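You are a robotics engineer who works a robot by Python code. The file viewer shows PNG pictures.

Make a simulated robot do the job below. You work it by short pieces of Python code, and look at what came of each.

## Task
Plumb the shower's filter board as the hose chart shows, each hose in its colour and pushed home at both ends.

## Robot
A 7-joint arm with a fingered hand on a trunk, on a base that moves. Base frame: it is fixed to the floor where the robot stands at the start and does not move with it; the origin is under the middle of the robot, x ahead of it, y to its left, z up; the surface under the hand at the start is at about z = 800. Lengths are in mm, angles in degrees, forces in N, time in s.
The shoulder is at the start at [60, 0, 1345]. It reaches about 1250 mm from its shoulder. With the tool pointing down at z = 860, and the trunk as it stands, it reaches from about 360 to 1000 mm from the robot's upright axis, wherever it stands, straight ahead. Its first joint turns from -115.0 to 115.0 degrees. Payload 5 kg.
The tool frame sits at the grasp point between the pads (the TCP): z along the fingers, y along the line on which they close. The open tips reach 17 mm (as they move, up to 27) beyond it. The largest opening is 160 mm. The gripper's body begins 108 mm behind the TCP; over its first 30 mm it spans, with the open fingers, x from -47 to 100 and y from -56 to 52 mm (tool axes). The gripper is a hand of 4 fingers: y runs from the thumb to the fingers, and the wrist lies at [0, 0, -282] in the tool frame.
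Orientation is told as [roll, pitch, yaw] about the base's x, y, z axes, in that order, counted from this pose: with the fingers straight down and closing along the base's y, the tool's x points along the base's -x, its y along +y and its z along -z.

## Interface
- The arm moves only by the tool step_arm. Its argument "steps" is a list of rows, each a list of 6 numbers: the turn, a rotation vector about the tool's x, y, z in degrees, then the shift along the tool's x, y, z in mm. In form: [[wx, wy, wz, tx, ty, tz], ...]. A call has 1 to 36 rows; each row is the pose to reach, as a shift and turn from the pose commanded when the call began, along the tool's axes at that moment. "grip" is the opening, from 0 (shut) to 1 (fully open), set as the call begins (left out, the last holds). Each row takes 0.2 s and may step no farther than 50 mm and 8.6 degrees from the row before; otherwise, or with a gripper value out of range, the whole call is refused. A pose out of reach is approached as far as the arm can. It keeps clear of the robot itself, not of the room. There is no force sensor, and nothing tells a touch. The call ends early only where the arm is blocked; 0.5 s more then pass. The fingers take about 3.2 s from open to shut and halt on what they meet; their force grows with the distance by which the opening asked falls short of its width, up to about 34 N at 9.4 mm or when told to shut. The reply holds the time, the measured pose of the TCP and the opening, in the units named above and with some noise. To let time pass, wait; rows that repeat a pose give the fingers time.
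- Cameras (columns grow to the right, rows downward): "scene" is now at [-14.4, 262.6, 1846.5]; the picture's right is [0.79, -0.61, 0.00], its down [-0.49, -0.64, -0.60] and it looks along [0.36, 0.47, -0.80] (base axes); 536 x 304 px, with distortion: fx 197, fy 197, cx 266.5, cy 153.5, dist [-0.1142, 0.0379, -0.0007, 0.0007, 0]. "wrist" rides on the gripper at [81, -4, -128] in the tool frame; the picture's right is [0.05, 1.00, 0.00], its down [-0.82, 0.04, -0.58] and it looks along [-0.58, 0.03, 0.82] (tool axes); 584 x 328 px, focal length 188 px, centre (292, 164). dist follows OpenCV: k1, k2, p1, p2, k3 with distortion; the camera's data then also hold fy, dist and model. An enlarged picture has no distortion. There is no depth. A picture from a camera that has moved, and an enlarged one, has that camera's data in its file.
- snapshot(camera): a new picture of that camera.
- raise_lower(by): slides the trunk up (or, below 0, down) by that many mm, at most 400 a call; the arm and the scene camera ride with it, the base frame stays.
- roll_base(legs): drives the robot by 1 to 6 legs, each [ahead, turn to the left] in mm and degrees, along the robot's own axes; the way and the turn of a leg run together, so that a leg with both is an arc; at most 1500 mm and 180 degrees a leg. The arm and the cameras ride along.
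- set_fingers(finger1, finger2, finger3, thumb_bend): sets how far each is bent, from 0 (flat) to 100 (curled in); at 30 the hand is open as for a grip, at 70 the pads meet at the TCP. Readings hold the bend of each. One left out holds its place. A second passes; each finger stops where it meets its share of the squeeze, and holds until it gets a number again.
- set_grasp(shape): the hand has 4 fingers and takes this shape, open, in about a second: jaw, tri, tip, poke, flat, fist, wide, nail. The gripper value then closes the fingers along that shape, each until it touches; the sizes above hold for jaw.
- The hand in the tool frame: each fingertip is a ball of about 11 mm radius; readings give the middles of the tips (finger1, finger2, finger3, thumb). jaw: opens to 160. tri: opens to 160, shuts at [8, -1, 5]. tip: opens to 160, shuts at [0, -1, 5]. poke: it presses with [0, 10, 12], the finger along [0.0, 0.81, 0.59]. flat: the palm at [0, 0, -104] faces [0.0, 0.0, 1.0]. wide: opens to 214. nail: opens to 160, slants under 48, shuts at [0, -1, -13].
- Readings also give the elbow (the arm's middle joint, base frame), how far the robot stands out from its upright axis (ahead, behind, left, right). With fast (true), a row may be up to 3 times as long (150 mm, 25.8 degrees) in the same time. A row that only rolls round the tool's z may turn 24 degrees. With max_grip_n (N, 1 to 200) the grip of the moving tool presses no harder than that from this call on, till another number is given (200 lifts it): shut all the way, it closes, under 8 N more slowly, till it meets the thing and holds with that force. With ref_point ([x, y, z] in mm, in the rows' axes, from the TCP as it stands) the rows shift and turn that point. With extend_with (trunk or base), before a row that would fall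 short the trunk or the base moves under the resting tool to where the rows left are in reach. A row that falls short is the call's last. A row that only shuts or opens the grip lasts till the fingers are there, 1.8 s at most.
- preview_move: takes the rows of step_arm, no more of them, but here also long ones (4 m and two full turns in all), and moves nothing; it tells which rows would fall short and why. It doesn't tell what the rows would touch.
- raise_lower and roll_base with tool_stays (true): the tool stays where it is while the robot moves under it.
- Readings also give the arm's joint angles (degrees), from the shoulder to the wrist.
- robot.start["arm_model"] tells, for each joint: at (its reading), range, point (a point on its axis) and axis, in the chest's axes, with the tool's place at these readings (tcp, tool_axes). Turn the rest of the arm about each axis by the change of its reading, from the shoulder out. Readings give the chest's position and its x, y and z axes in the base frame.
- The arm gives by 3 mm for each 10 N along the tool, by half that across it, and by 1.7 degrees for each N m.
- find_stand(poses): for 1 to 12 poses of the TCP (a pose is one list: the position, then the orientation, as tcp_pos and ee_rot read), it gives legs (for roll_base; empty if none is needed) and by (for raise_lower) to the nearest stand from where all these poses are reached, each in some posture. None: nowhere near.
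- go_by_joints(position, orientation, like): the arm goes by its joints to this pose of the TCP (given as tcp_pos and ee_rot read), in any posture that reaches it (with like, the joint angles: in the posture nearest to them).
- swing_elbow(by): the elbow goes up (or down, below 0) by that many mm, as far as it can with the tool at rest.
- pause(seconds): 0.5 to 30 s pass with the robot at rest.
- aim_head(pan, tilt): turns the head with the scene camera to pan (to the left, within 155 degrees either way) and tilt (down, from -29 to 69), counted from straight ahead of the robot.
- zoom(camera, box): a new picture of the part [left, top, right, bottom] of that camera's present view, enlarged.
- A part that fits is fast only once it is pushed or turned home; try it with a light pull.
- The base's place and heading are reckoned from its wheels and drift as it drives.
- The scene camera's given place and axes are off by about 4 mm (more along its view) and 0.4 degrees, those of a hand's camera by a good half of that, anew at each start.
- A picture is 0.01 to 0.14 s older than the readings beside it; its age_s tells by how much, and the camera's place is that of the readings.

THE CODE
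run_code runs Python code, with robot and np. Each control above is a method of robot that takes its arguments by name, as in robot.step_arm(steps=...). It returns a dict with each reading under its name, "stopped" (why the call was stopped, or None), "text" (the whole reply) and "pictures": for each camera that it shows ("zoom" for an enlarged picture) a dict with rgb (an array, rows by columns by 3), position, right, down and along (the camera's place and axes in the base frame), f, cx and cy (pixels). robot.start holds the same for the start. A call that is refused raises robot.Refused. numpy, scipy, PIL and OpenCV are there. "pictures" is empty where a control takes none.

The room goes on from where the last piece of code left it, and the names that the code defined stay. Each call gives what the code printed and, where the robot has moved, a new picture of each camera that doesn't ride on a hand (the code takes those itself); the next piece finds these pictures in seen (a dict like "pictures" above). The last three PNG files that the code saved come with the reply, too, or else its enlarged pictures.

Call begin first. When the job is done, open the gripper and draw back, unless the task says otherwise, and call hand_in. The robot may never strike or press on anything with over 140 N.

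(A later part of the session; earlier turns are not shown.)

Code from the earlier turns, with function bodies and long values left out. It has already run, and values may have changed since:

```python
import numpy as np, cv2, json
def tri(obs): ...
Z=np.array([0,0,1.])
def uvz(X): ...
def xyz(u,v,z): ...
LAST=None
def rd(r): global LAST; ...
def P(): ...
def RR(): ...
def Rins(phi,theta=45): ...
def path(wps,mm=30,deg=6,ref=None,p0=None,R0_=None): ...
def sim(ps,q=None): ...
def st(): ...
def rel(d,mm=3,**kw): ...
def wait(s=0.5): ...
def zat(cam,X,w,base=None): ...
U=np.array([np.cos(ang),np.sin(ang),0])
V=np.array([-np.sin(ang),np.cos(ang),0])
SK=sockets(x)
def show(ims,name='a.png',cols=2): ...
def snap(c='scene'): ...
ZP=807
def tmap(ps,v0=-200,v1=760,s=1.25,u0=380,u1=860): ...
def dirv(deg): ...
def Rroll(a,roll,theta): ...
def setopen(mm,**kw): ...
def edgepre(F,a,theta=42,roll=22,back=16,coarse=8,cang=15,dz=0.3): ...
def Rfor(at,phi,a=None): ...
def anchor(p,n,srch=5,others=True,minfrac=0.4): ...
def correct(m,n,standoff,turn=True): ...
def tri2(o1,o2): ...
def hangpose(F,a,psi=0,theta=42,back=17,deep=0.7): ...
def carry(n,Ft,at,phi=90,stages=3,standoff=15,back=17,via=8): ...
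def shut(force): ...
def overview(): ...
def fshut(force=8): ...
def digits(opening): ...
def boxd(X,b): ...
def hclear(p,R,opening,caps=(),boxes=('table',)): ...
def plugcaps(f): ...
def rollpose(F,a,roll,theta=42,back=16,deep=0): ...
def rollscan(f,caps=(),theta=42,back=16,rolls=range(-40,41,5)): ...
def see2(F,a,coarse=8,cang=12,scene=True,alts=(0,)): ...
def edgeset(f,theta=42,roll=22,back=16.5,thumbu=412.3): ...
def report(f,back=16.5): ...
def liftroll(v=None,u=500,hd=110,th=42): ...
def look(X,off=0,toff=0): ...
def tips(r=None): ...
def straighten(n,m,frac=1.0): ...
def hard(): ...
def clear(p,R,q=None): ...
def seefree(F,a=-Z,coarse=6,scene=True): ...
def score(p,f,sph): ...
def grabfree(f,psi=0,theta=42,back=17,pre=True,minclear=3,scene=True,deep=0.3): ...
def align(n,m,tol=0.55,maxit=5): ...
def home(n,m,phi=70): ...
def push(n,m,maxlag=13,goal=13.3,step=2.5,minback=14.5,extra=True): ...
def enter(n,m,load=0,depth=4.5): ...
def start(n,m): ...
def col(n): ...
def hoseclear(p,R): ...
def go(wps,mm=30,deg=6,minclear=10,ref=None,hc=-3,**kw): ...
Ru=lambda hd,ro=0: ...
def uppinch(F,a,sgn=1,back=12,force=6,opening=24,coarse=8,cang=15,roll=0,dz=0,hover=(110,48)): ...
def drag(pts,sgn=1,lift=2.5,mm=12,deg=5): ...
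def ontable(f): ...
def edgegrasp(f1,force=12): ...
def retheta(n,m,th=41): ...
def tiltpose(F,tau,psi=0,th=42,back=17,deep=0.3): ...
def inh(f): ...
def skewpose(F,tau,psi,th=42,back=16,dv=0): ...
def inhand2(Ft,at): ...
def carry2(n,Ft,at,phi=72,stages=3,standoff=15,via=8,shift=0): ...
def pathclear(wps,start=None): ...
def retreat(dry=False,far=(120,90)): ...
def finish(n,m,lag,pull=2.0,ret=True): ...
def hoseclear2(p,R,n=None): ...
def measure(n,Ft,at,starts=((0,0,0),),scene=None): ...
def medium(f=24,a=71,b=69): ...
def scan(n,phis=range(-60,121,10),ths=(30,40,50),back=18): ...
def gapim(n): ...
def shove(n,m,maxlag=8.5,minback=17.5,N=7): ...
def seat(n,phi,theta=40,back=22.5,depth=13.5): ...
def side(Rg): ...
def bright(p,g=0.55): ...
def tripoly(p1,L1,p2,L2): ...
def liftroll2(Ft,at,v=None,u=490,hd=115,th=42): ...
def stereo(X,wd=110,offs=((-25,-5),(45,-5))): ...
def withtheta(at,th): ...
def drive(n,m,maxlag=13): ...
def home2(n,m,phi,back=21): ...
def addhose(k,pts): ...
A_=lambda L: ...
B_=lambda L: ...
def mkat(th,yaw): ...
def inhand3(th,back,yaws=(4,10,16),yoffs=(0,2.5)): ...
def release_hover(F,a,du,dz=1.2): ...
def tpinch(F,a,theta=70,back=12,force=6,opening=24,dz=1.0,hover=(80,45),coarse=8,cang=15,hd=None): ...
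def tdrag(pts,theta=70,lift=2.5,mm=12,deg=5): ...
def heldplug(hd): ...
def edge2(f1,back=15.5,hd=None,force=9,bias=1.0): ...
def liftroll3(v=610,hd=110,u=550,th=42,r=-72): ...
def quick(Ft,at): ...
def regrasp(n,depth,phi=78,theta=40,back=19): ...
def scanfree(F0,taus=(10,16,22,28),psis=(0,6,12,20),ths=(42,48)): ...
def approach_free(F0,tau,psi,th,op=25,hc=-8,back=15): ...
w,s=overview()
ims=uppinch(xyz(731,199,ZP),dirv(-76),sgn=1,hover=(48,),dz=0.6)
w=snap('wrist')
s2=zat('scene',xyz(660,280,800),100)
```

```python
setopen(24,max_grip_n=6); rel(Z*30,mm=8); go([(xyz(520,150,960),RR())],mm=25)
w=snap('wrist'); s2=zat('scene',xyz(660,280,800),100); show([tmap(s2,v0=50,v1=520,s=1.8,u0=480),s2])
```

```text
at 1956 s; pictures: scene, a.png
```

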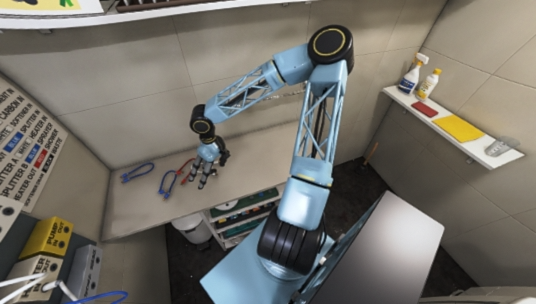

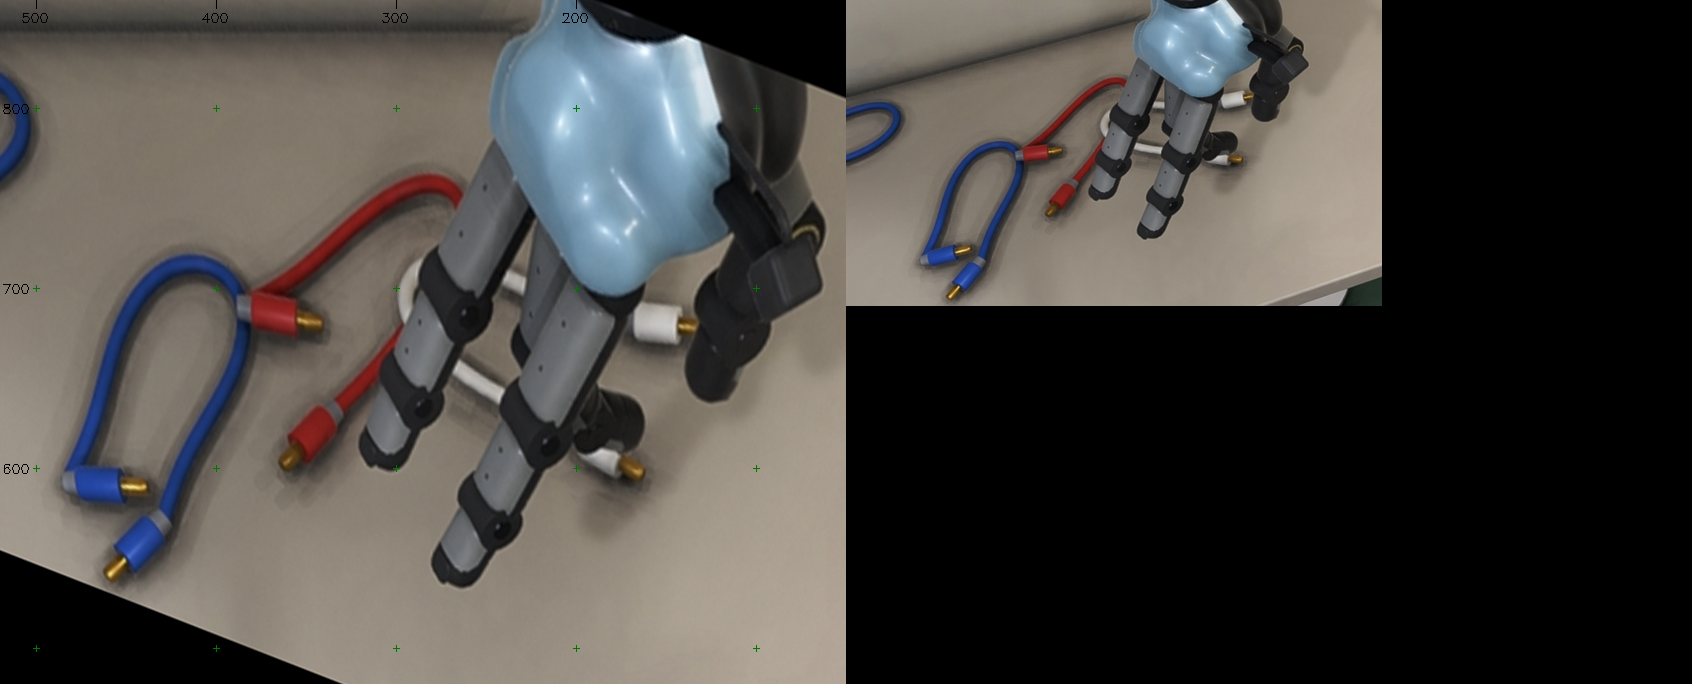

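```python
Rg=Rroll(dirv(172),0,90); C=xyz(725,270,808)
go([(xyz(640,250,930),Rroll(dirv(190),0,90)),(xyz(735,262,880),Rg)],mm=25,deg=7,minclear=5); w=snap('wrist'); pw1=zat('wrist',C-U*15,190,w)
rel(RR()[:,1]*35,mm=10); w2=snap('wrist'); pw2=zat('wrist',C-U*15,190,w2); show([pw1,pw2,w2])
```

```text
at 1962 s; pictures: scene, a.png
```

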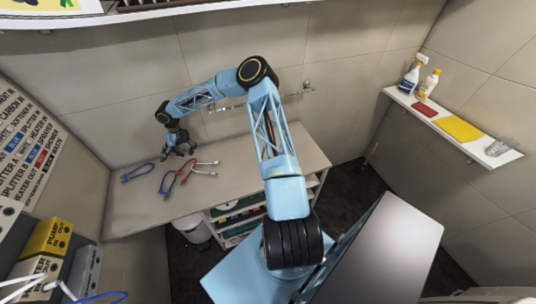

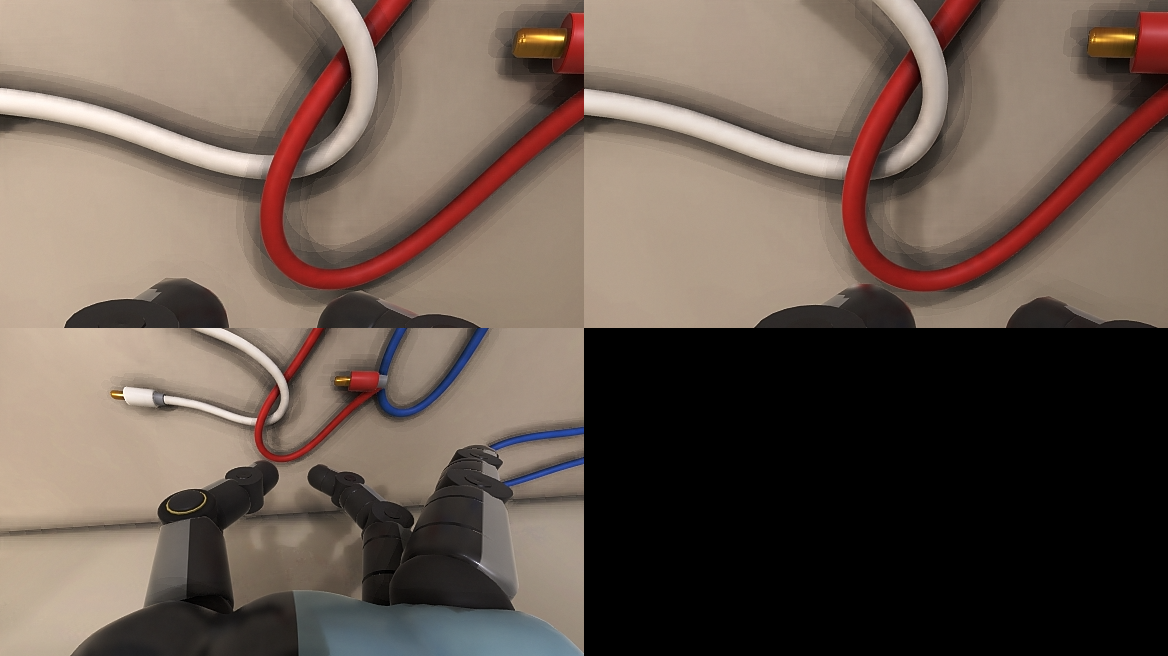

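```python
def centres(p,rows,x0,x1,col='r'):
    out=[]
    for y_ in rows:
        g=p['rgb'][y_,x0:x1].astype(float); k=(g[:,0]>1.7*g[:,1]+10) if col=='r' else (g[:,2]>1.5*g[:,0]+10)
        idx=np.where(k)[0]; seg=np.split(idx,np.where(np.diff(idx)>3)[0]+1)[0]; out.append((x0+(seg[0]+seg[-1])/2,y_))
    return out
L1=centres(pw1,[90,120,150,180,200,220,240,255],240,380); L2=centres(pw2,list(range(70,262,8)),240,380)
L=tripoly(pw1,L1,pw2,L2)
print(uvz(tri([(pw1,330,280),(pw2,922-584,282)])[0]))
```

```text
[686.81 281.52 814.18] [0.01 0.01]
[694.52 274.94 816.48] [0.01 0.01]
[702.82 269.12 817.86] [0.01 0.01]
[711.43 264.53 819.95] [0.01 0.01]
[717.68 262.53 820.65] [0.01 0.01]
[724.33 261.46 821.1 ] [0.02 0.02]
[732.12 261.87 819.82] [0. 0.]
[736.87 264.15 821.47] [0.32 0.32]
[750.93 281.29 816.68]
at 1962 s; pictures: none, as the robot has not moved
```

```python
Rg=Rroll(dirv(177),0,90); c=xyz(724,261.5,819.3); setopen(18,max_grip_n=8)
go([(c+Z*35,Rg),(c-Rg@np.array([0,0,4.8]),Rg)],mm=8,minclear=-15)
rd(robot.step_arm(steps=[[0]*6],max_grip_n=8)); rd(robot.set_fingers(finger2=75,thumb_bend=75)); wait(0.5); T=np.array(LAST['fingertips']); print(T[1,1]-T[3,1],T.tolist()); i0=zat('wrist',P()+RR()@np.array([5,0,8]),130,snap('wrist'))
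go([(xyz(722,275,875),Rg),(xyz(712,300,930),Rg)],mm=8); T=np.array(LAST['fingertips']); print(T[1,1]-T[3,1])
show([i0,snap('wrist'),zat('scene',xyz(680,290,850),100)])
```

```text
28.299999999999997 [[29.7, 122.3, -13.5], [-0.4, 17.4, 4.7], [-29.3, 125.1, -15.6], [0.5, -10.9, 3.4]]
28.2
at 1972 s; pictures: scene, a.png
```

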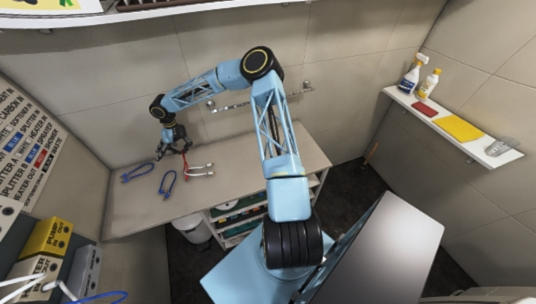

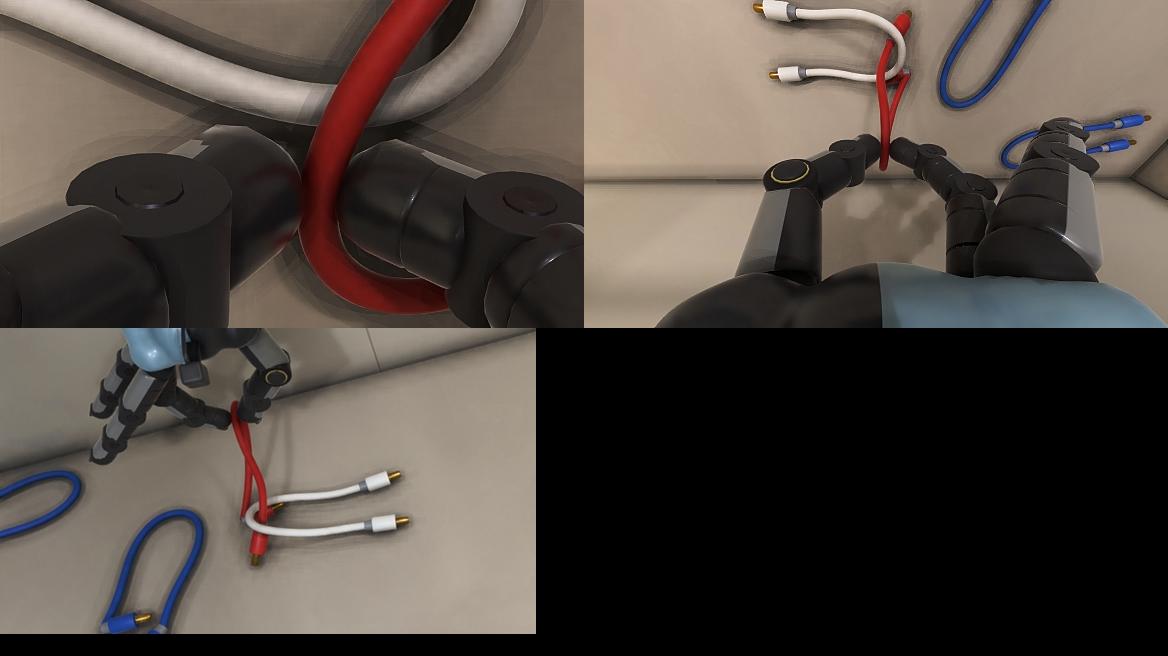

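```python
go([(xyz(735,335,965),Rg),(xyz(735,370,1010),Rg)],mm=6); wait(0.5); T=np.array(LAST['fingertips']); print(T[1,1]-T[3,1])
show([snap('wrist'),zat('scene',xyz(690,330,880),110)])
```

```text
28.2
at 1980 s; pictures: scene, a.png
```

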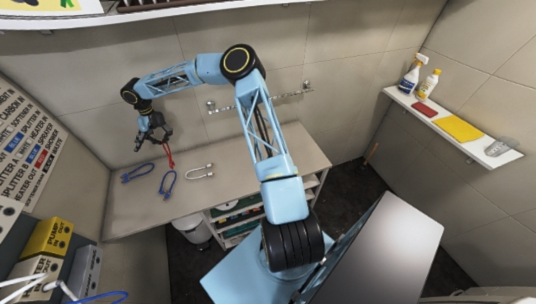

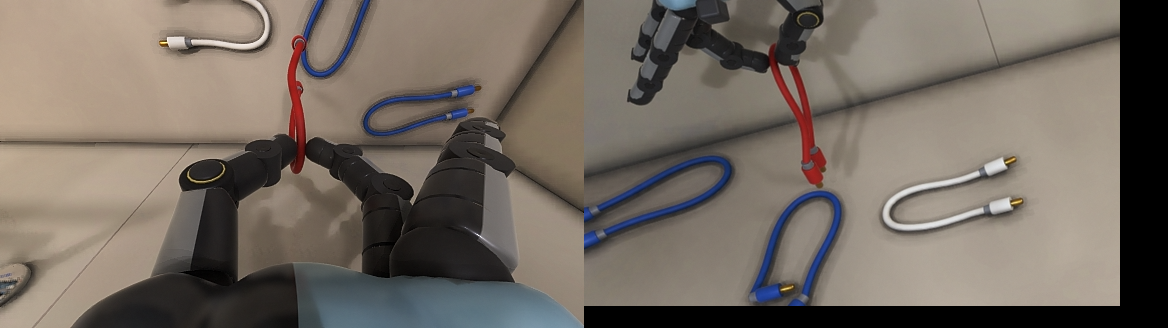

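```python
Rg=Rroll(dirv(198),0,90)
go([(xyz(640,520,1020),Rroll(dirv(190),0,90)),(xyz(545,660,1015),Rg)],mm=12,deg=3,minclear=5); wait(0.8)
go([(xyz(552,640,980),Rg),(xyz(570,590,930),Rg),(xyz(586,545,865),Rg),(xyz(594,522,832),Rg)],mm=8,deg=3,minclear=0); T=np.array(LAST['fingertips']); print(T[1,1]-T[3,1])
i0=snap('wrist'); setopen(24,max_grip_n=8); rel(Z*70,mm=10); go([(xyz(560,400,1000),Rroll(dirv(230),0,90))],mm=25,deg=5)
look(xyz(600,450,800)); s2=zat('scene',xyz(600,450,800),170); show([i0,tmap(s2,v0=50)])
```

```text
Traceback (most recent call last):
  File "code249", line 2, in <module>
    go([(xyz(640,520,1020),Rroll(dirv(190),0,90)),(xyz(545,660,1015),Rg)],mm=12,deg=3,minclear=5); wait(0.8)
    ~~^^^^^^^^^^^^^^^^^^^^^^^^^^^^^^^^^^^^^^^^^^^^^^^^^^^^^^^^^^^^^^^^^^^^^^^^^^^^^^^^^^^^^^^^^^^
  File "code114", line 18, in go
    return _go(wps,mm,deg,minclear,ref,**kw)
Exception: clearance (-43.2, 'wall', 15) q [  2.49  59.93  59.44  75.92 -51.49  72.26 -25.24] e 8.418151887874031e-06
at 1980 s; pictures: none, as the robot has not moved
```

```python
Rg=Rroll(dirv(20),0,90)
wps=[(xyz(660,450,1025),Rroll(dirv(125),0,90)),(xyz(600,540,1025),Rroll(dirv(70),0,90)),(xyz(548,650,1015),Rg)]
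print(sim(path(wps,12,4,None)))
go(wps,mm=12,deg=4,minclear=5); wait(0.8); st(); T=np.array(LAST['fingertips']); print(T[1,1]-T[3,1])
look(xyz(560,600,850)); show([snap('wrist'),zat('scene',xyz(560,600,880),110)])
```

```text
(array([-12.74,  47.27,  25.51,  77.22, -21.39,  60.24, 135.66]), np.float64(2.1954480746606637e-05), (32.5, 'wall', 4))
uvz [ 544.47  652.4  1013.9 ] q [ -6.4  50.2  37.4  77.1 -31.7  63.1 142.2] elbow [ 393.53  251.09 1472.  ] open 121.6 stop None t 1991.6
28.2
at 1995 s; pictures: scene, a.png
```

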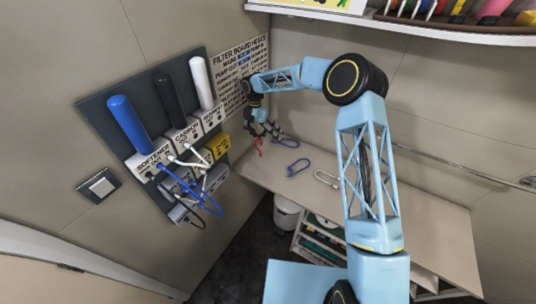

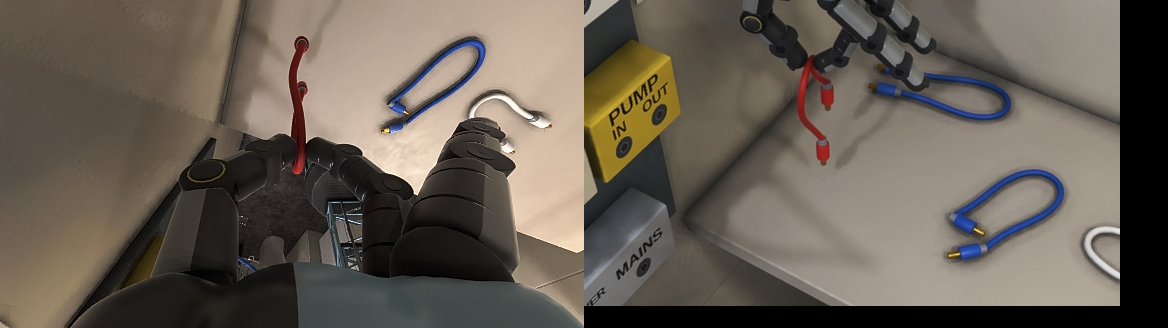

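```python
go([(xyz(552,640,980),Rg),(xyz(568,595,930),Rg),(xyz(583,552,865),Rg),(xyz(590,532,834),Rg)],mm=8,deg=3,minclear=0); T=np.array(LAST['fingertips']); print(T[1,1]-T[3,1])
i0=snap('wrist'); setopen(24,max_grip_n=8); rel(Z*70,mm=10)
go([(xyz(520,420,1100),Rroll(dirv(100),0,90))],mm=25,deg=7); w,s=overview()
show([i0,tmap(s,v0=50)])
```

```text
28.2
at 2012 s; pictures: scene, a.png
```

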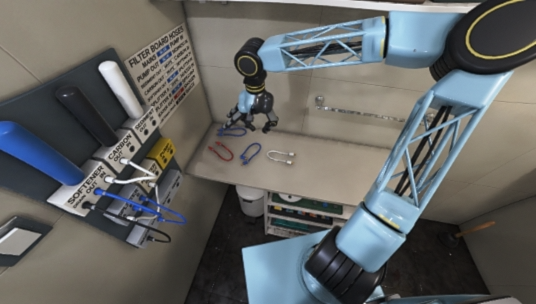

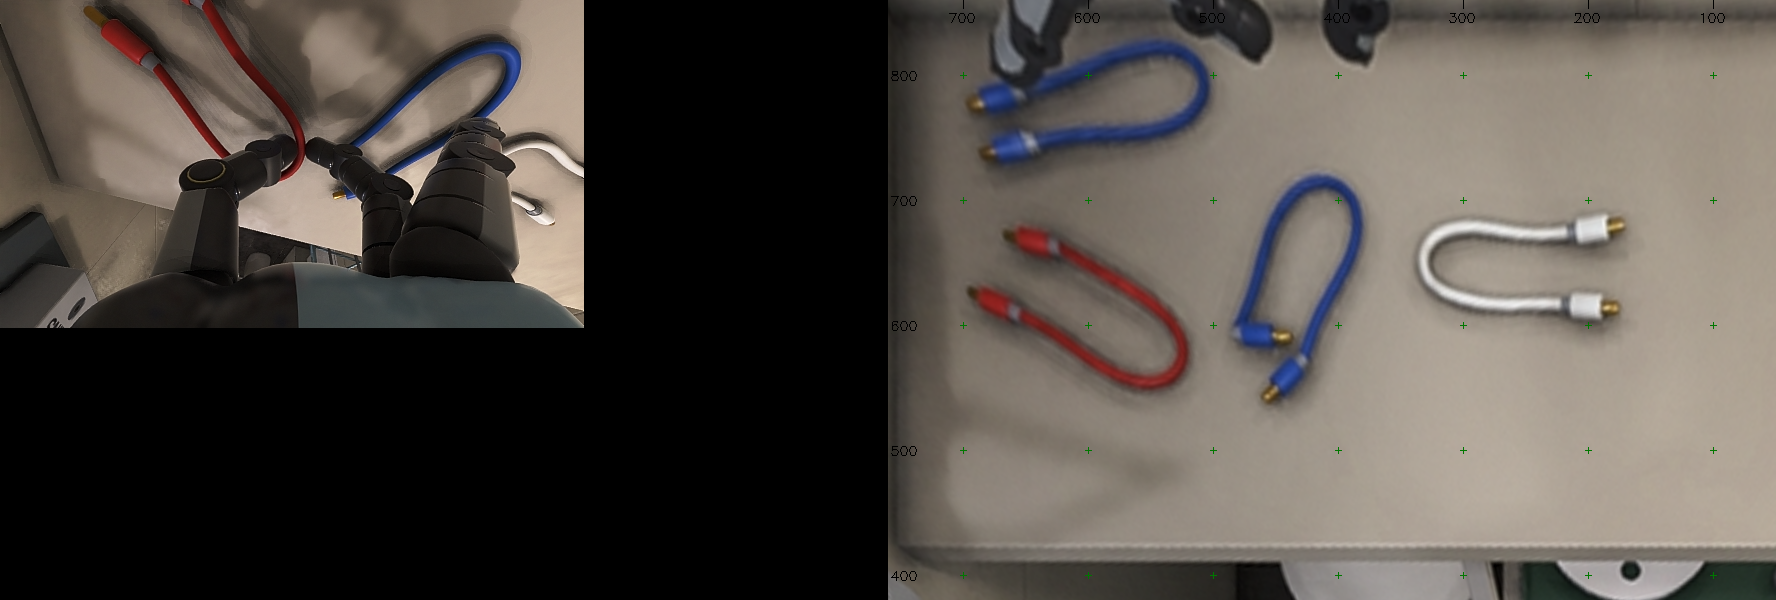

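```python
go([(xyz(600,260,950),Rroll(dirv(-130),0,90)),(xyz(640,220,890),Rroll(dirv(-86),0,90))],mm=35,deg=7,minclear=5)
ims=uppinch(xyz(677,184,ZP),dirv(-86),sgn=1,hover=(48,),dz=1.2)
drag([(668,150,-110),(630,110,-145),(575,105,-180)],sgn=1,lift=1.5)
f,ims2=heldplug(180); look(xyz(600,200,800),-30); show(ims+ims2+[zat('scene',xyz(600,200,800),110)])
```

```text
plug [672.14 186.8  811.44] head -89.2 pitch 0.0 sc 0.70
uvz [672.48 199.84 820.13] q [  55.6   79.6   72.   106.3  -84.7   70.  -108.5] elbow [ 495.61 -200.53 1253.  ] open 23.6 stop None t 2020.0
gap 32.2 [[29.7, 122.3, -13.5], [0.8, 16.3, 4.6], [-29.3, 125.1, -15.6], [-0.6, -15.9, 4.6]]
gap 32.2
uvz [574.14 103.86 821.5 ] q [ 68.4  73.5  69.  123.6 -87.   63.7 -14.7] elbow [ 426.68 -286.24 1305.4 ] open 128.6 stop None t 2027.7
[560.   105.34 813.63] -179.8177150715497 0.7934782608695652 [-0.99 -0.    0.16]
at 2030 s; pictures: scene, a.png
```

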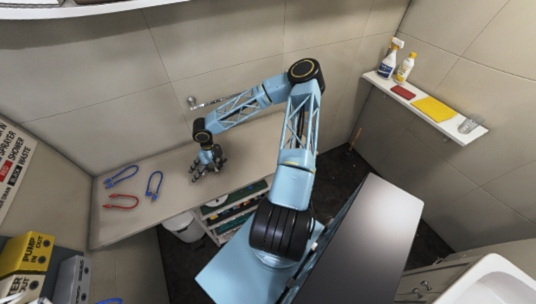

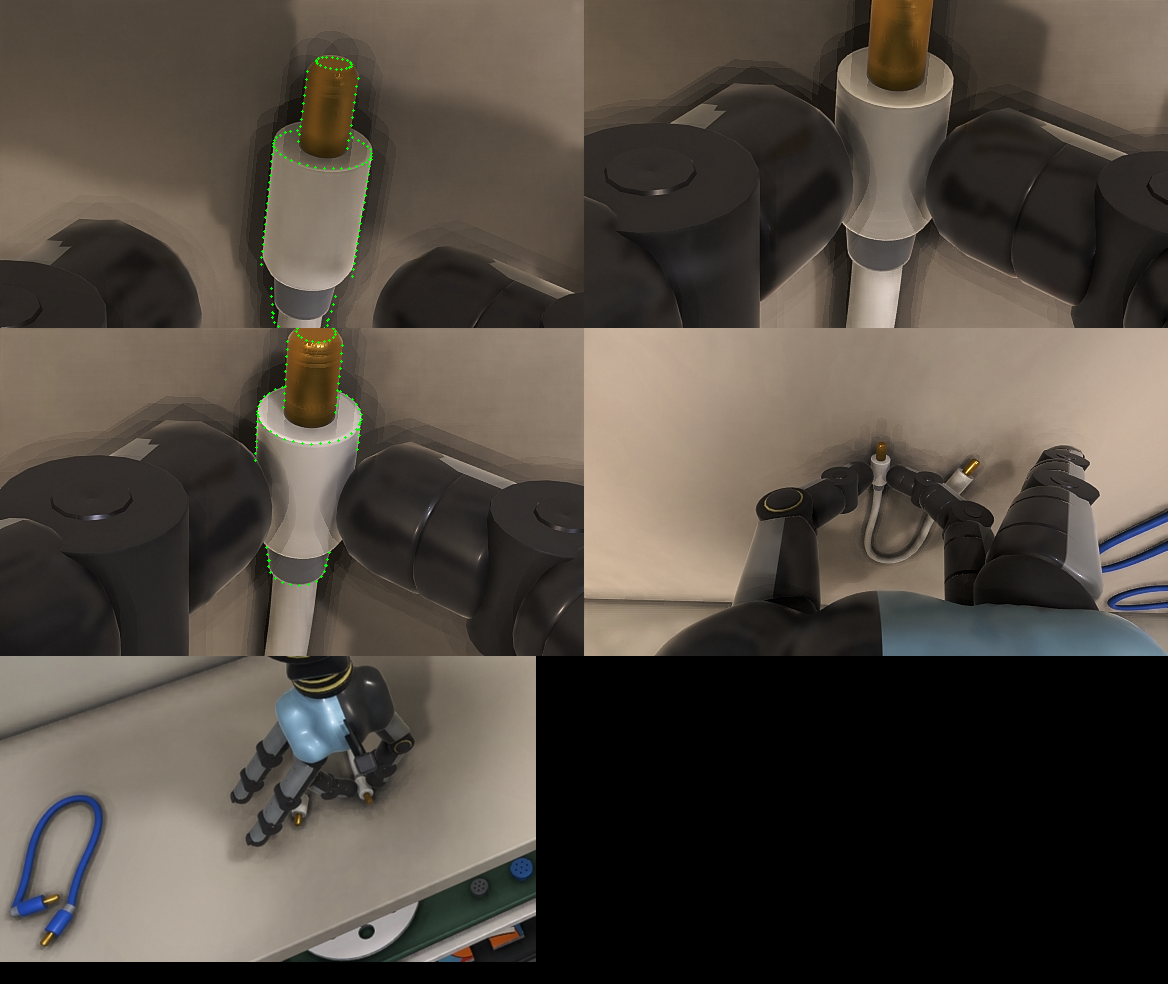

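```python
drag([(510,130,150),(468,200,122),(448,290,112),(434,345,112),(428,362,113)],sgn=1,lift=0,mm=15)
f,ims2=heldplug(113); look(xyz(480,340,800),-30); show(ims2+[zat('scene',xyz(480,340,800),110)])
```

```text
gap 32.2
uvz [427.83 362.38 821.9 ] q [ 37.6  77.   72.1 126.9 -90.1  68.3  88.6] elbow [ 542.48  -48.75 1274.9 ] open 128.6 stop None t 2035.5
[423.52 376.06 812.58] 111.86041017684111 0.8478260869565217 [-0.37  0.92  0.16]
at 2037 s; pictures: scene, a.png
```

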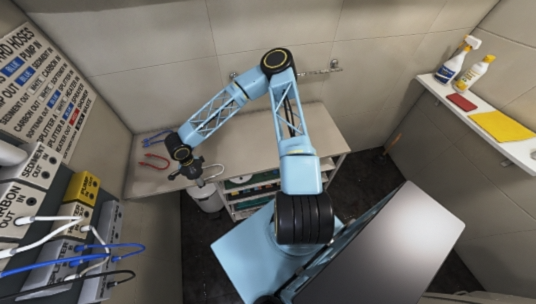

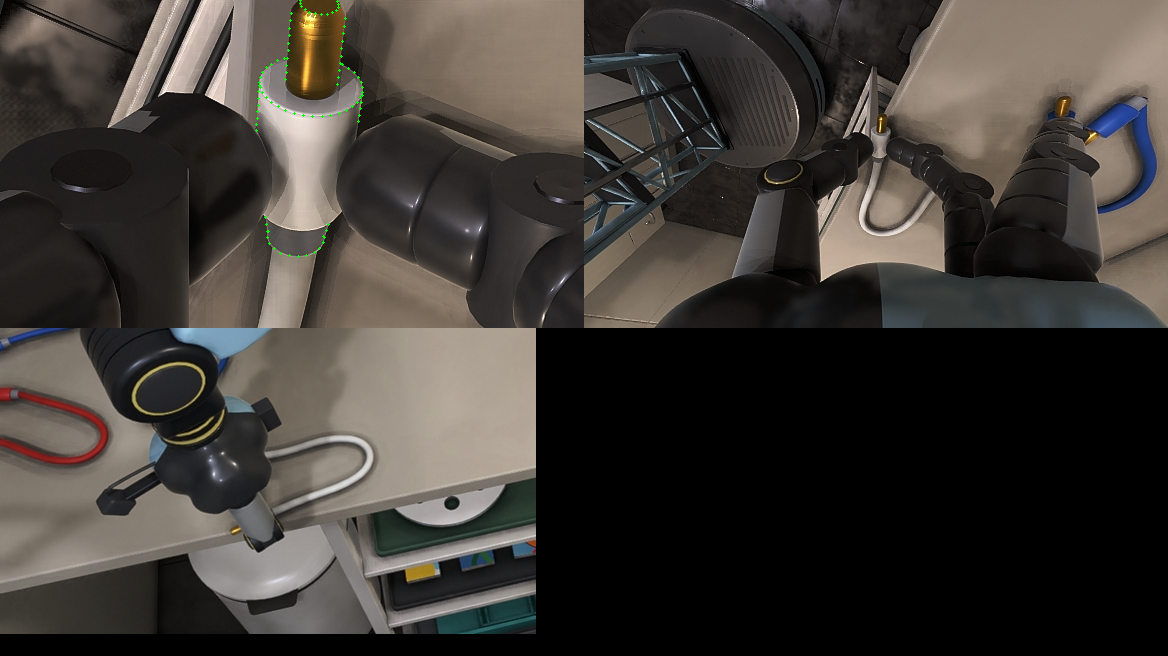

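```python
pg,Rg,s_=rollpose(xyz(424.5,376,ZP),dirv(113),22); print(sim(path([(P()+Z*40,RR()),(pg+s_*45,Rg),(pg,Rg)],20,6,None)))
f1,ims=release_hover(f['F'].copy(),f['a'],0.8,dz=1.2); show(list(ims)+[snap('wrist')])
```

```text
(array([  69.67,   93.9 ,   63.66,  134.62, -108.86,   22.88,   57.73]), np.float64(5.091779663573568e-05), (1.1, 'table', 12))
uvz [413.68 349.5  851.  ] q [  73.3   95.6   69.9  139.6 -107.8   29.8   60.1] elbow [ 407.66 -327.47 1107.9 ] open 22.9 stop None t 2043.2
plug [429.29 377.14 808.31] head 107.3 pitch 8.7 172 178
at 2044 s; pictures: scene, a.png
```

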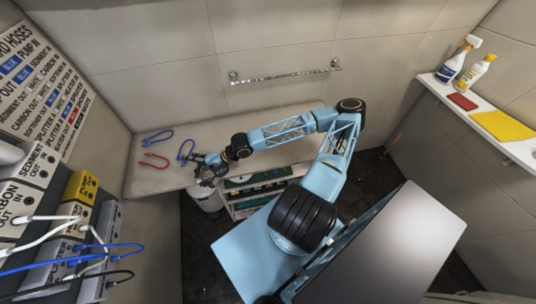

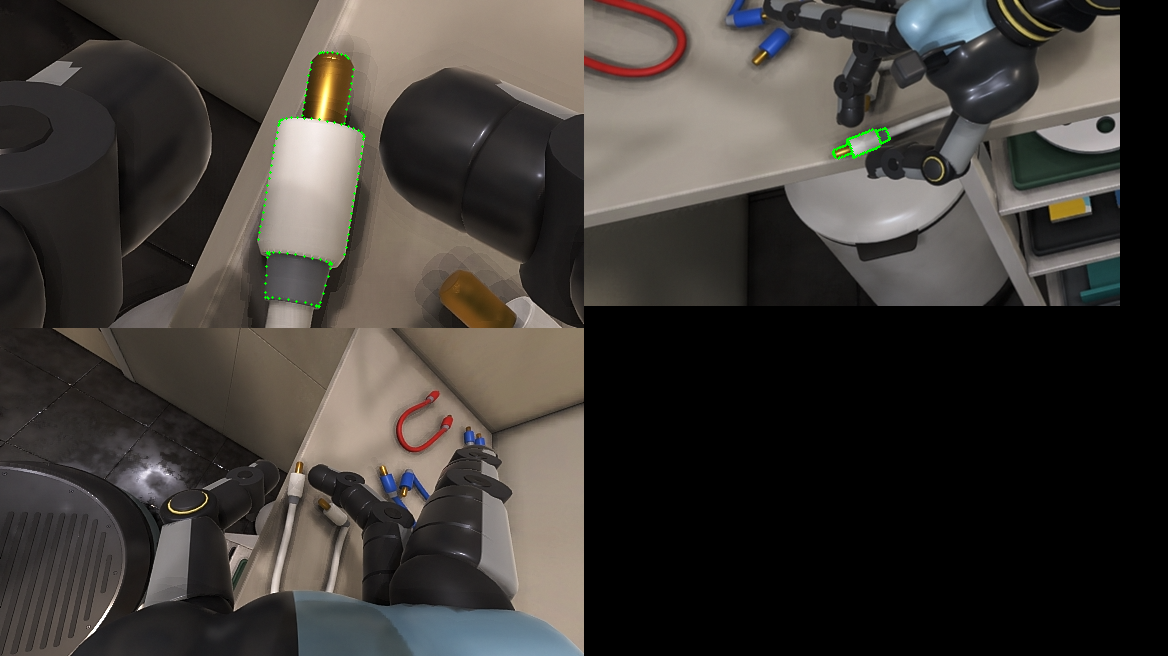

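```python
g=dict(f1); g['F']=f1['F'].copy()
f2,ims=edgeset(g,theta=37,back=15,thumbu=413)
f2,ims=see2(f2['F'],f2['a'],coarse=4,scene=False); Ft,at,b,off=inh(f2); print(hclear(P(),RR(),14)); st(); show(list(ims)+[snap('wrist')])
```

```text
shift 3.6097190954790213
plug [426.47 375.93 810.79] head 109.1 pitch 8.0 133 137
plug [426.4  375.63 811.2 ] head 109.0 pitch 7.8 75 76
  rel: theta 45.6 yaw 1.4 back 14.9 off [ 1.52  2.55 -1.64]
(np.float64(-0.40491496447518793), 12, np.float64(99.0), 0)
uvz [429.66 357.88 808.24] q [  74.9  101.8   65.1  135.9 -113.2   26.4   59.1] elbow [ 393.82 -326.45 1051.7 ] open 20.9 stop None t 2049.7
at 2050 s; pictures: scene, a.png
```

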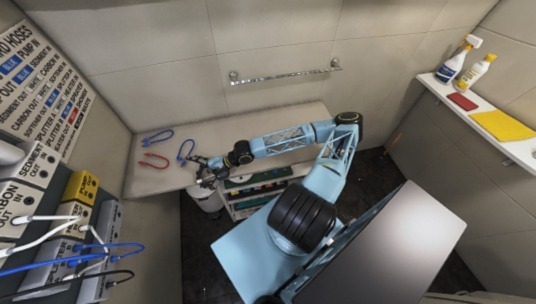

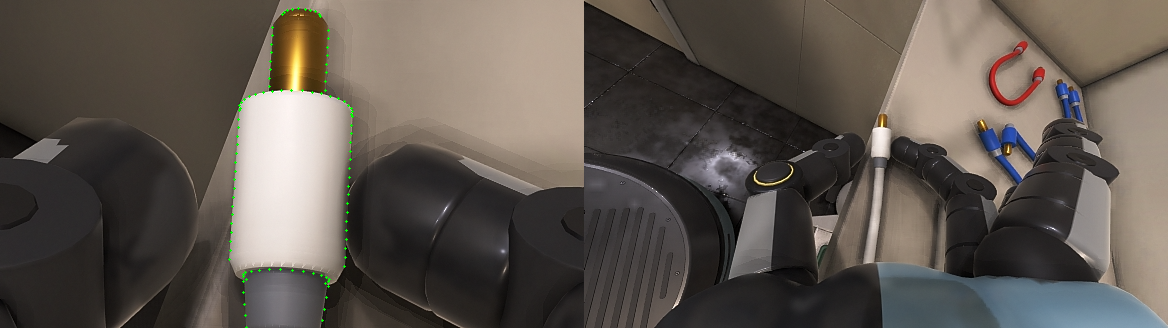

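```python
th=np.arctan2(at[0],at[2]); sv=RR()@np.array([np.cos(th),0,-np.sin(th)])
rel(sv*3.0,mm=1.5); f2,ims=see2(f2['F'],f2['a'],coarse=3,scene=False); Ft,at,b,off=inh(f2)
fshut(9); rel(Z*6,mm=3); Ft,at,dp,sc,im=quick(Ft,at); show([ims[0],im])
```

```text
plug [427.34 375.17 811.23] head 108.4 pitch 8.0 70 76
  rel: theta 45.4 yaw 2.0 back 14.8 off [ 0.22  2.31 -0.34]
gap 36.6 [[29.8, 123.8, -14.8], [0.3, 18.3, 5.8], [-30.4, 125.1, -15.2], [-0.3, -18.3, 4.1]]
t 2054.2 theta 48.4 yaw -0.0 back 14.7 deep 0.40 y 2.0 gap 36.6 sc 0.81
at 2054 s; pictures: scene, a.png
```

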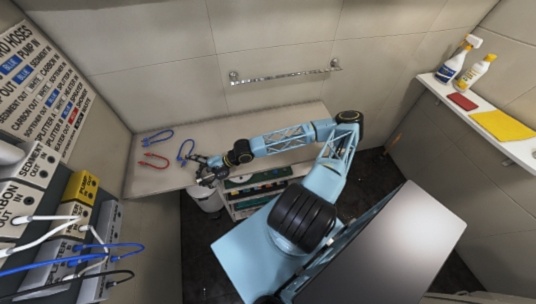

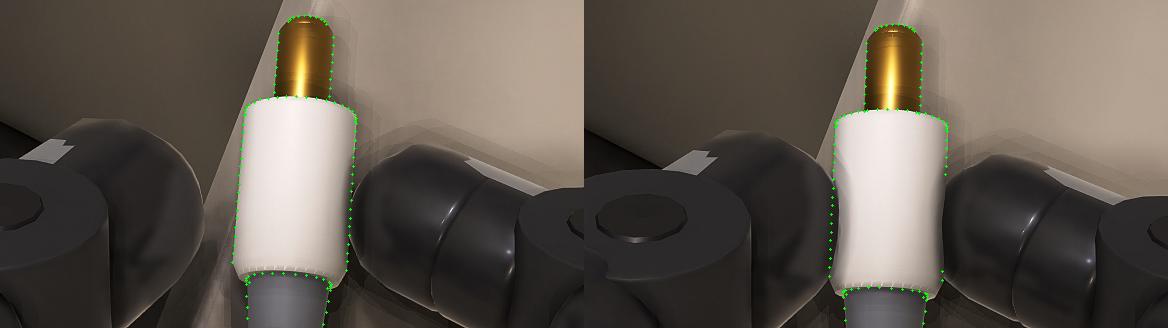

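```python
rel(-Z*6,mm=3); setopen(21,max_grip_n=8); rel(sv*1.3,mm=1); fshut(10); rel(Z*6,mm=3); Ft,at,dp,sc,im=quick(Ft,at)
if 0.6<dp<3 and sc>0.6:
    liftroll3(v=330,hd=115,u=560); Ft,at,dp,sc,im1=quick(Ft,at); wait(2); Ft,at,dp,sc,im2=quick(Ft,at); st()
    show([im,im2,snap('wrist'),zat('scene',xyz(550,300,950),130)])
else: show([im])
```

```text
gap 34.0 [[29.8, 123.8, -14.8], [0.1, 18.3, 5.5], [-30.4, 125.1, -15.2], [0.8, -15.7, 4.0]]
t 2060.6 theta 48.0 yaw 0.1 back 14.1 deep 1.76 y 2.6 gap 34.0 sc 0.83
Traceback (most recent call last):
  File "code257", line 3, in <module>
    liftroll3(v=330,hd=115,u=560); Ft,at,dp,sc,im1=quick(Ft,at); wait(2); Ft,at,dp,sc,im2=quick(Ft,at); st()
    ~~~~~~~~~^^^^^^^^^^^^^^^^^^^^
  File "code231", line 3, in liftroll3
    go([(xyz(470,(v0+v)/2,848),Rroll(a,5,th)),(xyz(u-25,v,900),Rroll(a,-28,th)),(xyz(u,v,945),Rroll(a,-62,th)),(xyz(u,v,990),Rroll(a,r,th)),(xyz(u,v,1050),Rroll(a,r,th))],mm=28,deg=8,minclear=-15)
    ~~^^^^^^^^^^^^^^^^^^^^^^^^^^^^^^^^^^^^^^^^^^^^^^^^^^^^^^^^^^^^^^^^^^^^^^^^^^^^^^^^^^^^^^^^^^^^^^^^^^^^^^^^^^^^^^^^^^^^^^^^^^^^^^^^^^^^^^^^^^^^^^^^^^^^^^^^^^^^^^^^^^^^^^^^^^^^^^^^^^^^^^^^^^^^^^
  File "code114", line 18, in go
    return _go(wps,mm,deg,minclear,ref,**kw)
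Exception: clearance (-26.2, 'back', 24) q [47.08 83.15 73.94 81.72 -4.56 95.6  60.04] e 2.9221504287130714e-05
at 2061 s; pictures: scene, 4112_zoom.png
```

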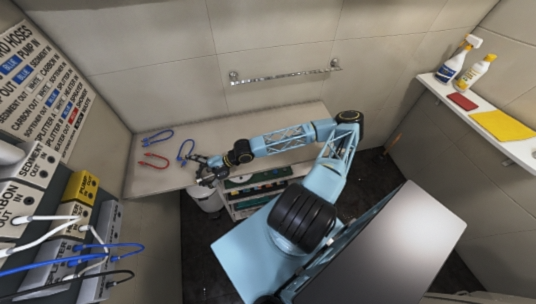

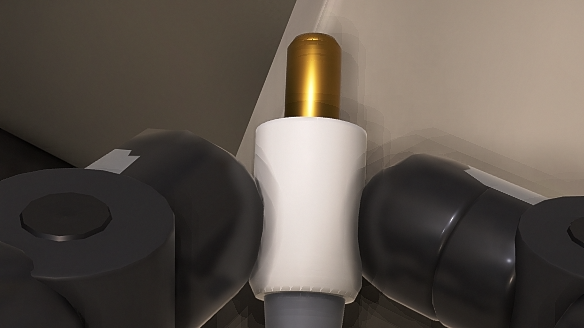

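```python
liftroll3(v=375,hd=102,u=530); Ft,at,dp,sc,im1=quick(Ft,at); wait(2); Ft,at,dp,sc,im2=quick(Ft,at); st()
n='CARB_IN'
for ph in (50,60,70,80,90):
    Rg=Rfor(at,ph); p=SK[n]+V*6-Rg@(Ft+14*at); print(ph,clear(p,Rg),hoseclear(p,Rg))
show([im1,im2,snap('wrist'),zat('scene',xyz(530,340,950),130)])
```

```text
t 2065.6 theta 59.4 yaw -3.9 back 13.7 deep 1.90 y 2.7 gap 34.0 sc 0.90
t 2069.5 theta 59.6 yaw -4.2 back 13.6 deep 1.77 y 2.7 gap 34.0 sc 0.90
uvz [ 530.64  373.98 1050.54] q [ 54.1  96.2  89.2  93.6 -18.1  79.   78. ] elbow [ 505.93 -185.61 1116.3 ] open 129.7 stop None t 2069.5
50 (3.4, 'cart', 22) (16.0, 'w2', 7, 11)
60 (3.4, 'cart', 22) (21.1, 'w2', 7, 11)
70 (-2.5, 'row1', 22) (26.6, 'w2', 7, 11)
80 (-2.6, 'row1', 22) (32.1, 'w2', 7, 11)
90 (-2.6, 'row1', 22) (30.5, 'w2', 7, 12)
at 2070 s; pictures: scene, a.png
```

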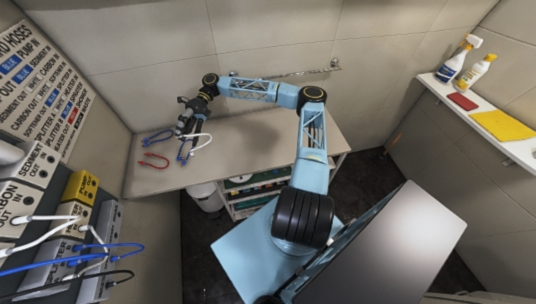

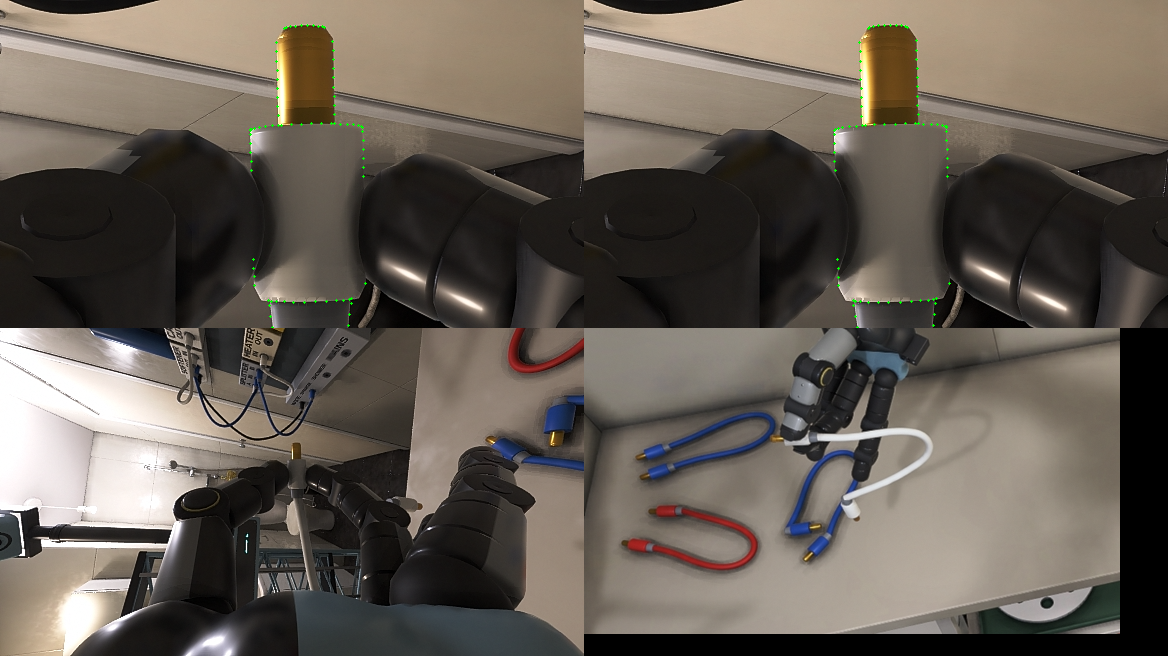

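```python
tipt=Ft+14*at; Rg=Rfor(withtheta(at,53),68)
go([(xyz(500,620,1150)-Rg@tipt,Rg)],mm=14,deg=3,minclear=3); Ft,at,dp,sc,im=quick(Ft,at)
def tiltin(n,m):
    e=m['e']; rel(-U*e[0]-Z*e[2]+V*(-2.5-e[1]),mm=1.5); m=measure(n,m['Ft'],m['at']); e=m['e']
    if np.hypot(e[0],e[2])>1.0: rel(-0.8*(U*e[0]+Z*e[2]),mm=1); m=measure(n,m['Ft'],m['at']); e=m['e']
    if m['sc']<0.55: show(m['ims']); raise Exception('fit')
    v0=P()@V; cmd=2.6-e[1]; rel(V*cmd-0.6*(U*e[0]+Z*e[2]),mm=1); m=measure(n,m['Ft'],m['at'])
    for k in range(5):
        aa=uvz(m['f']['a']); lat=U*aa[0]+Z*aa[2]; L=np.linalg.norm(lat)
        if m['e'][1]<1.0 or np.hypot(m['e'][0],m['e'][2])>2.6: show(m['ims']); raise Exception('not in')
        if L<0.05 and m['e'][1]>4.3: break
        rel(lat*min(2.2,24*L)/max(L,1e-6)+V*1.0,mm=1); cmd+=1.0; m=measure(n,m['Ft'],m['at']); print('lag',cmd-(P()@V-v0))
    return m
if 0.5<dp<3.2 and sc>0.6:
    tipt=Ft+14*at; Rg=Rfor(withtheta(at,53),66)
    go([(xyz(380,635,1215)-Rg@tipt,Rg),(SK[n]-V*45+U*25-Rg@tipt,Rg),(SK[n]-V*10-Rg@tipt,Rg)],mm=14,deg=4,minclear=3); st()
    m=measure(n,Ft,at); look(SK[n]-Z*60,45,-5); show(m['ims']+[snap('wrist'),zat('scene',xyz(240,620,1170),120)])
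```

```text
t 2074.4 theta 61.2 yaw -4.6 back 13.6 deep 1.61 y 2.7 gap 34.0 sc 0.89
uvz [ 236.62  658.68 1224.8 ] q [ 27.7  72.   94.8 110.1 -15.7  37.7 105.4] elbow [ 530.31   38.2  1328.5 ] open 129.7 stop None t 2080.4
tip [ -0.65 -10.71   1.63] tilt u 8.5 z 4.5 sc 0.91/-1.00 Ft [11.79  1.7  12.01] th 62.7
at 2084 s; pictures: scene, a.png
```

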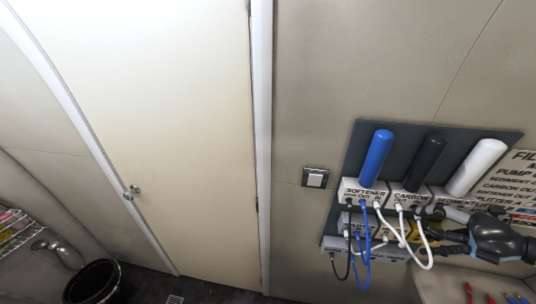

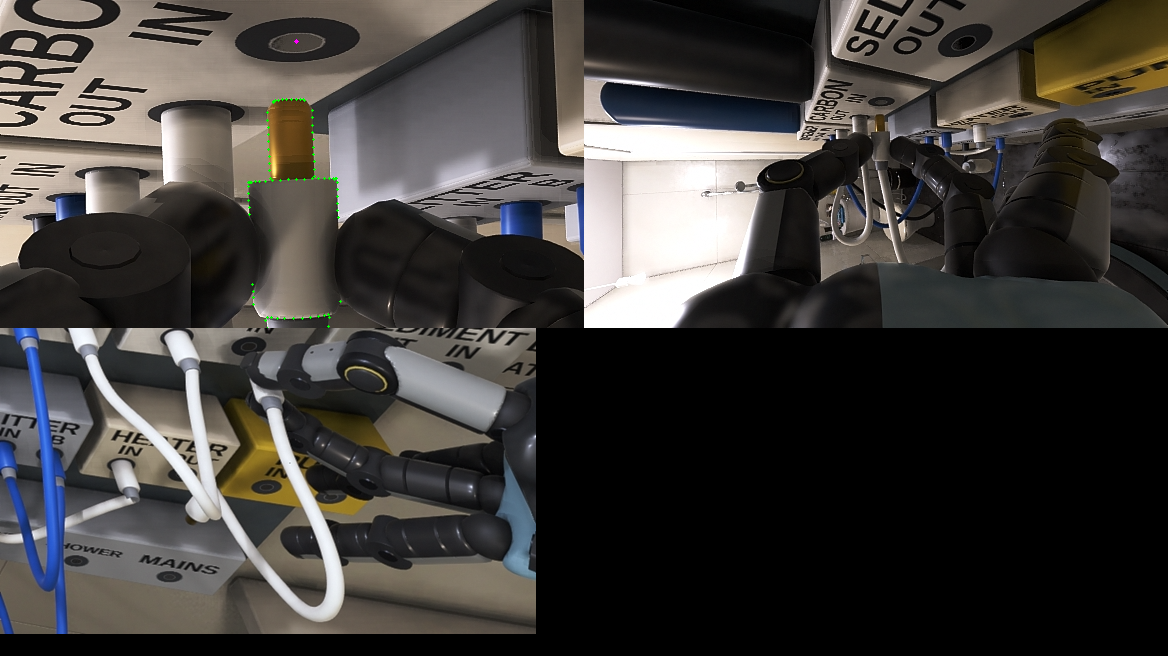

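```python
m=tiltin(n,m)
m=retheta(n,m,42)
m,lag=push(n,m,maxlag=2.5,goal=7.5,step=1.5,minback=17); show(m['ims']+[snap('wrist')]); print(lag)
```

```text
tip [-0.48 -2.13  0.78] tilt u 9.5 z 5.3 sc 0.91/-1.00 Ft [12.03  1.63 11.65] th 64.0  
tip [0.98 2.37 0.7 ] tilt u 9.6 z 4.8 sc 0.94/-1.00 Ft [12.1   1.82 11.49] th 63.9  
tip [-0.1   2.75  0.1 ] tilt u 5.0 z 3.4 sc 0.95/-1.00 Ft [10.99  1.65 12.96] th 59.1  
lag 0.425893548343117
tip [-1.12  3.87 -0.46] tilt u 1.8 z 1.1 sc 0.95/-1.00 Ft [ 9.83  2.01 14.01] th 55.3  
lag 0.14415923846494216
tip [-1.26  4.14 -0.44] tilt u 0.3 z 0.4 sc 0.93/-1.00 Ft [ 9.39  2.16 14.3 ] th 53.6  
lag -0.22488299687992175
tip [-1.42  4.14 -0.59] tilt u -2.2 z -1.0 sc 0.89/-1.00 Ft [ 8.85  2.27 14.42] th 50.7  
lag 1.8918245578126172
tip [-1.28  5.01 -0.51] tilt u 1.0 z 0.6 sc 0.93/-1.00 Ft [ 9.2   2.28 13.92] th 54.3  
lag 1.5555989154072787
tip [-2.16  4.86 -0.86] tilt u -6.7 z -2.9 sc 0.65/-1.00 Ft [ 7.1   2.47 13.47] th 34.7  
tip [-2.82  5.46 -1.29] tilt u -6.1 z -2.1 sc 0.66/-1.00 Ft [ 6.71  2.41 13.61] th 35.6  
   cmd 1.5 lag 0.7 pinch-face 18.9
tip [-1.25  7.37 -0.44] tilt u 1.5 z 1.6 sc 0.88/-1.00 Ft [ 7.    2.35 14.67] th 44.1  
   cmd 3.0 lag 2.0 pinch-face 18.8
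tip [-0.86  7.79 -0.16] tilt u 0.4 z 1.9 sc 0.84/-1.00 Ft [ 6.33  2.27 14.47] th 43.2  
   cmd 4.5 lag 3.3 pinch-face 18.5
3.2537342184607496
at 2106 s; pictures: scene, a.png
```

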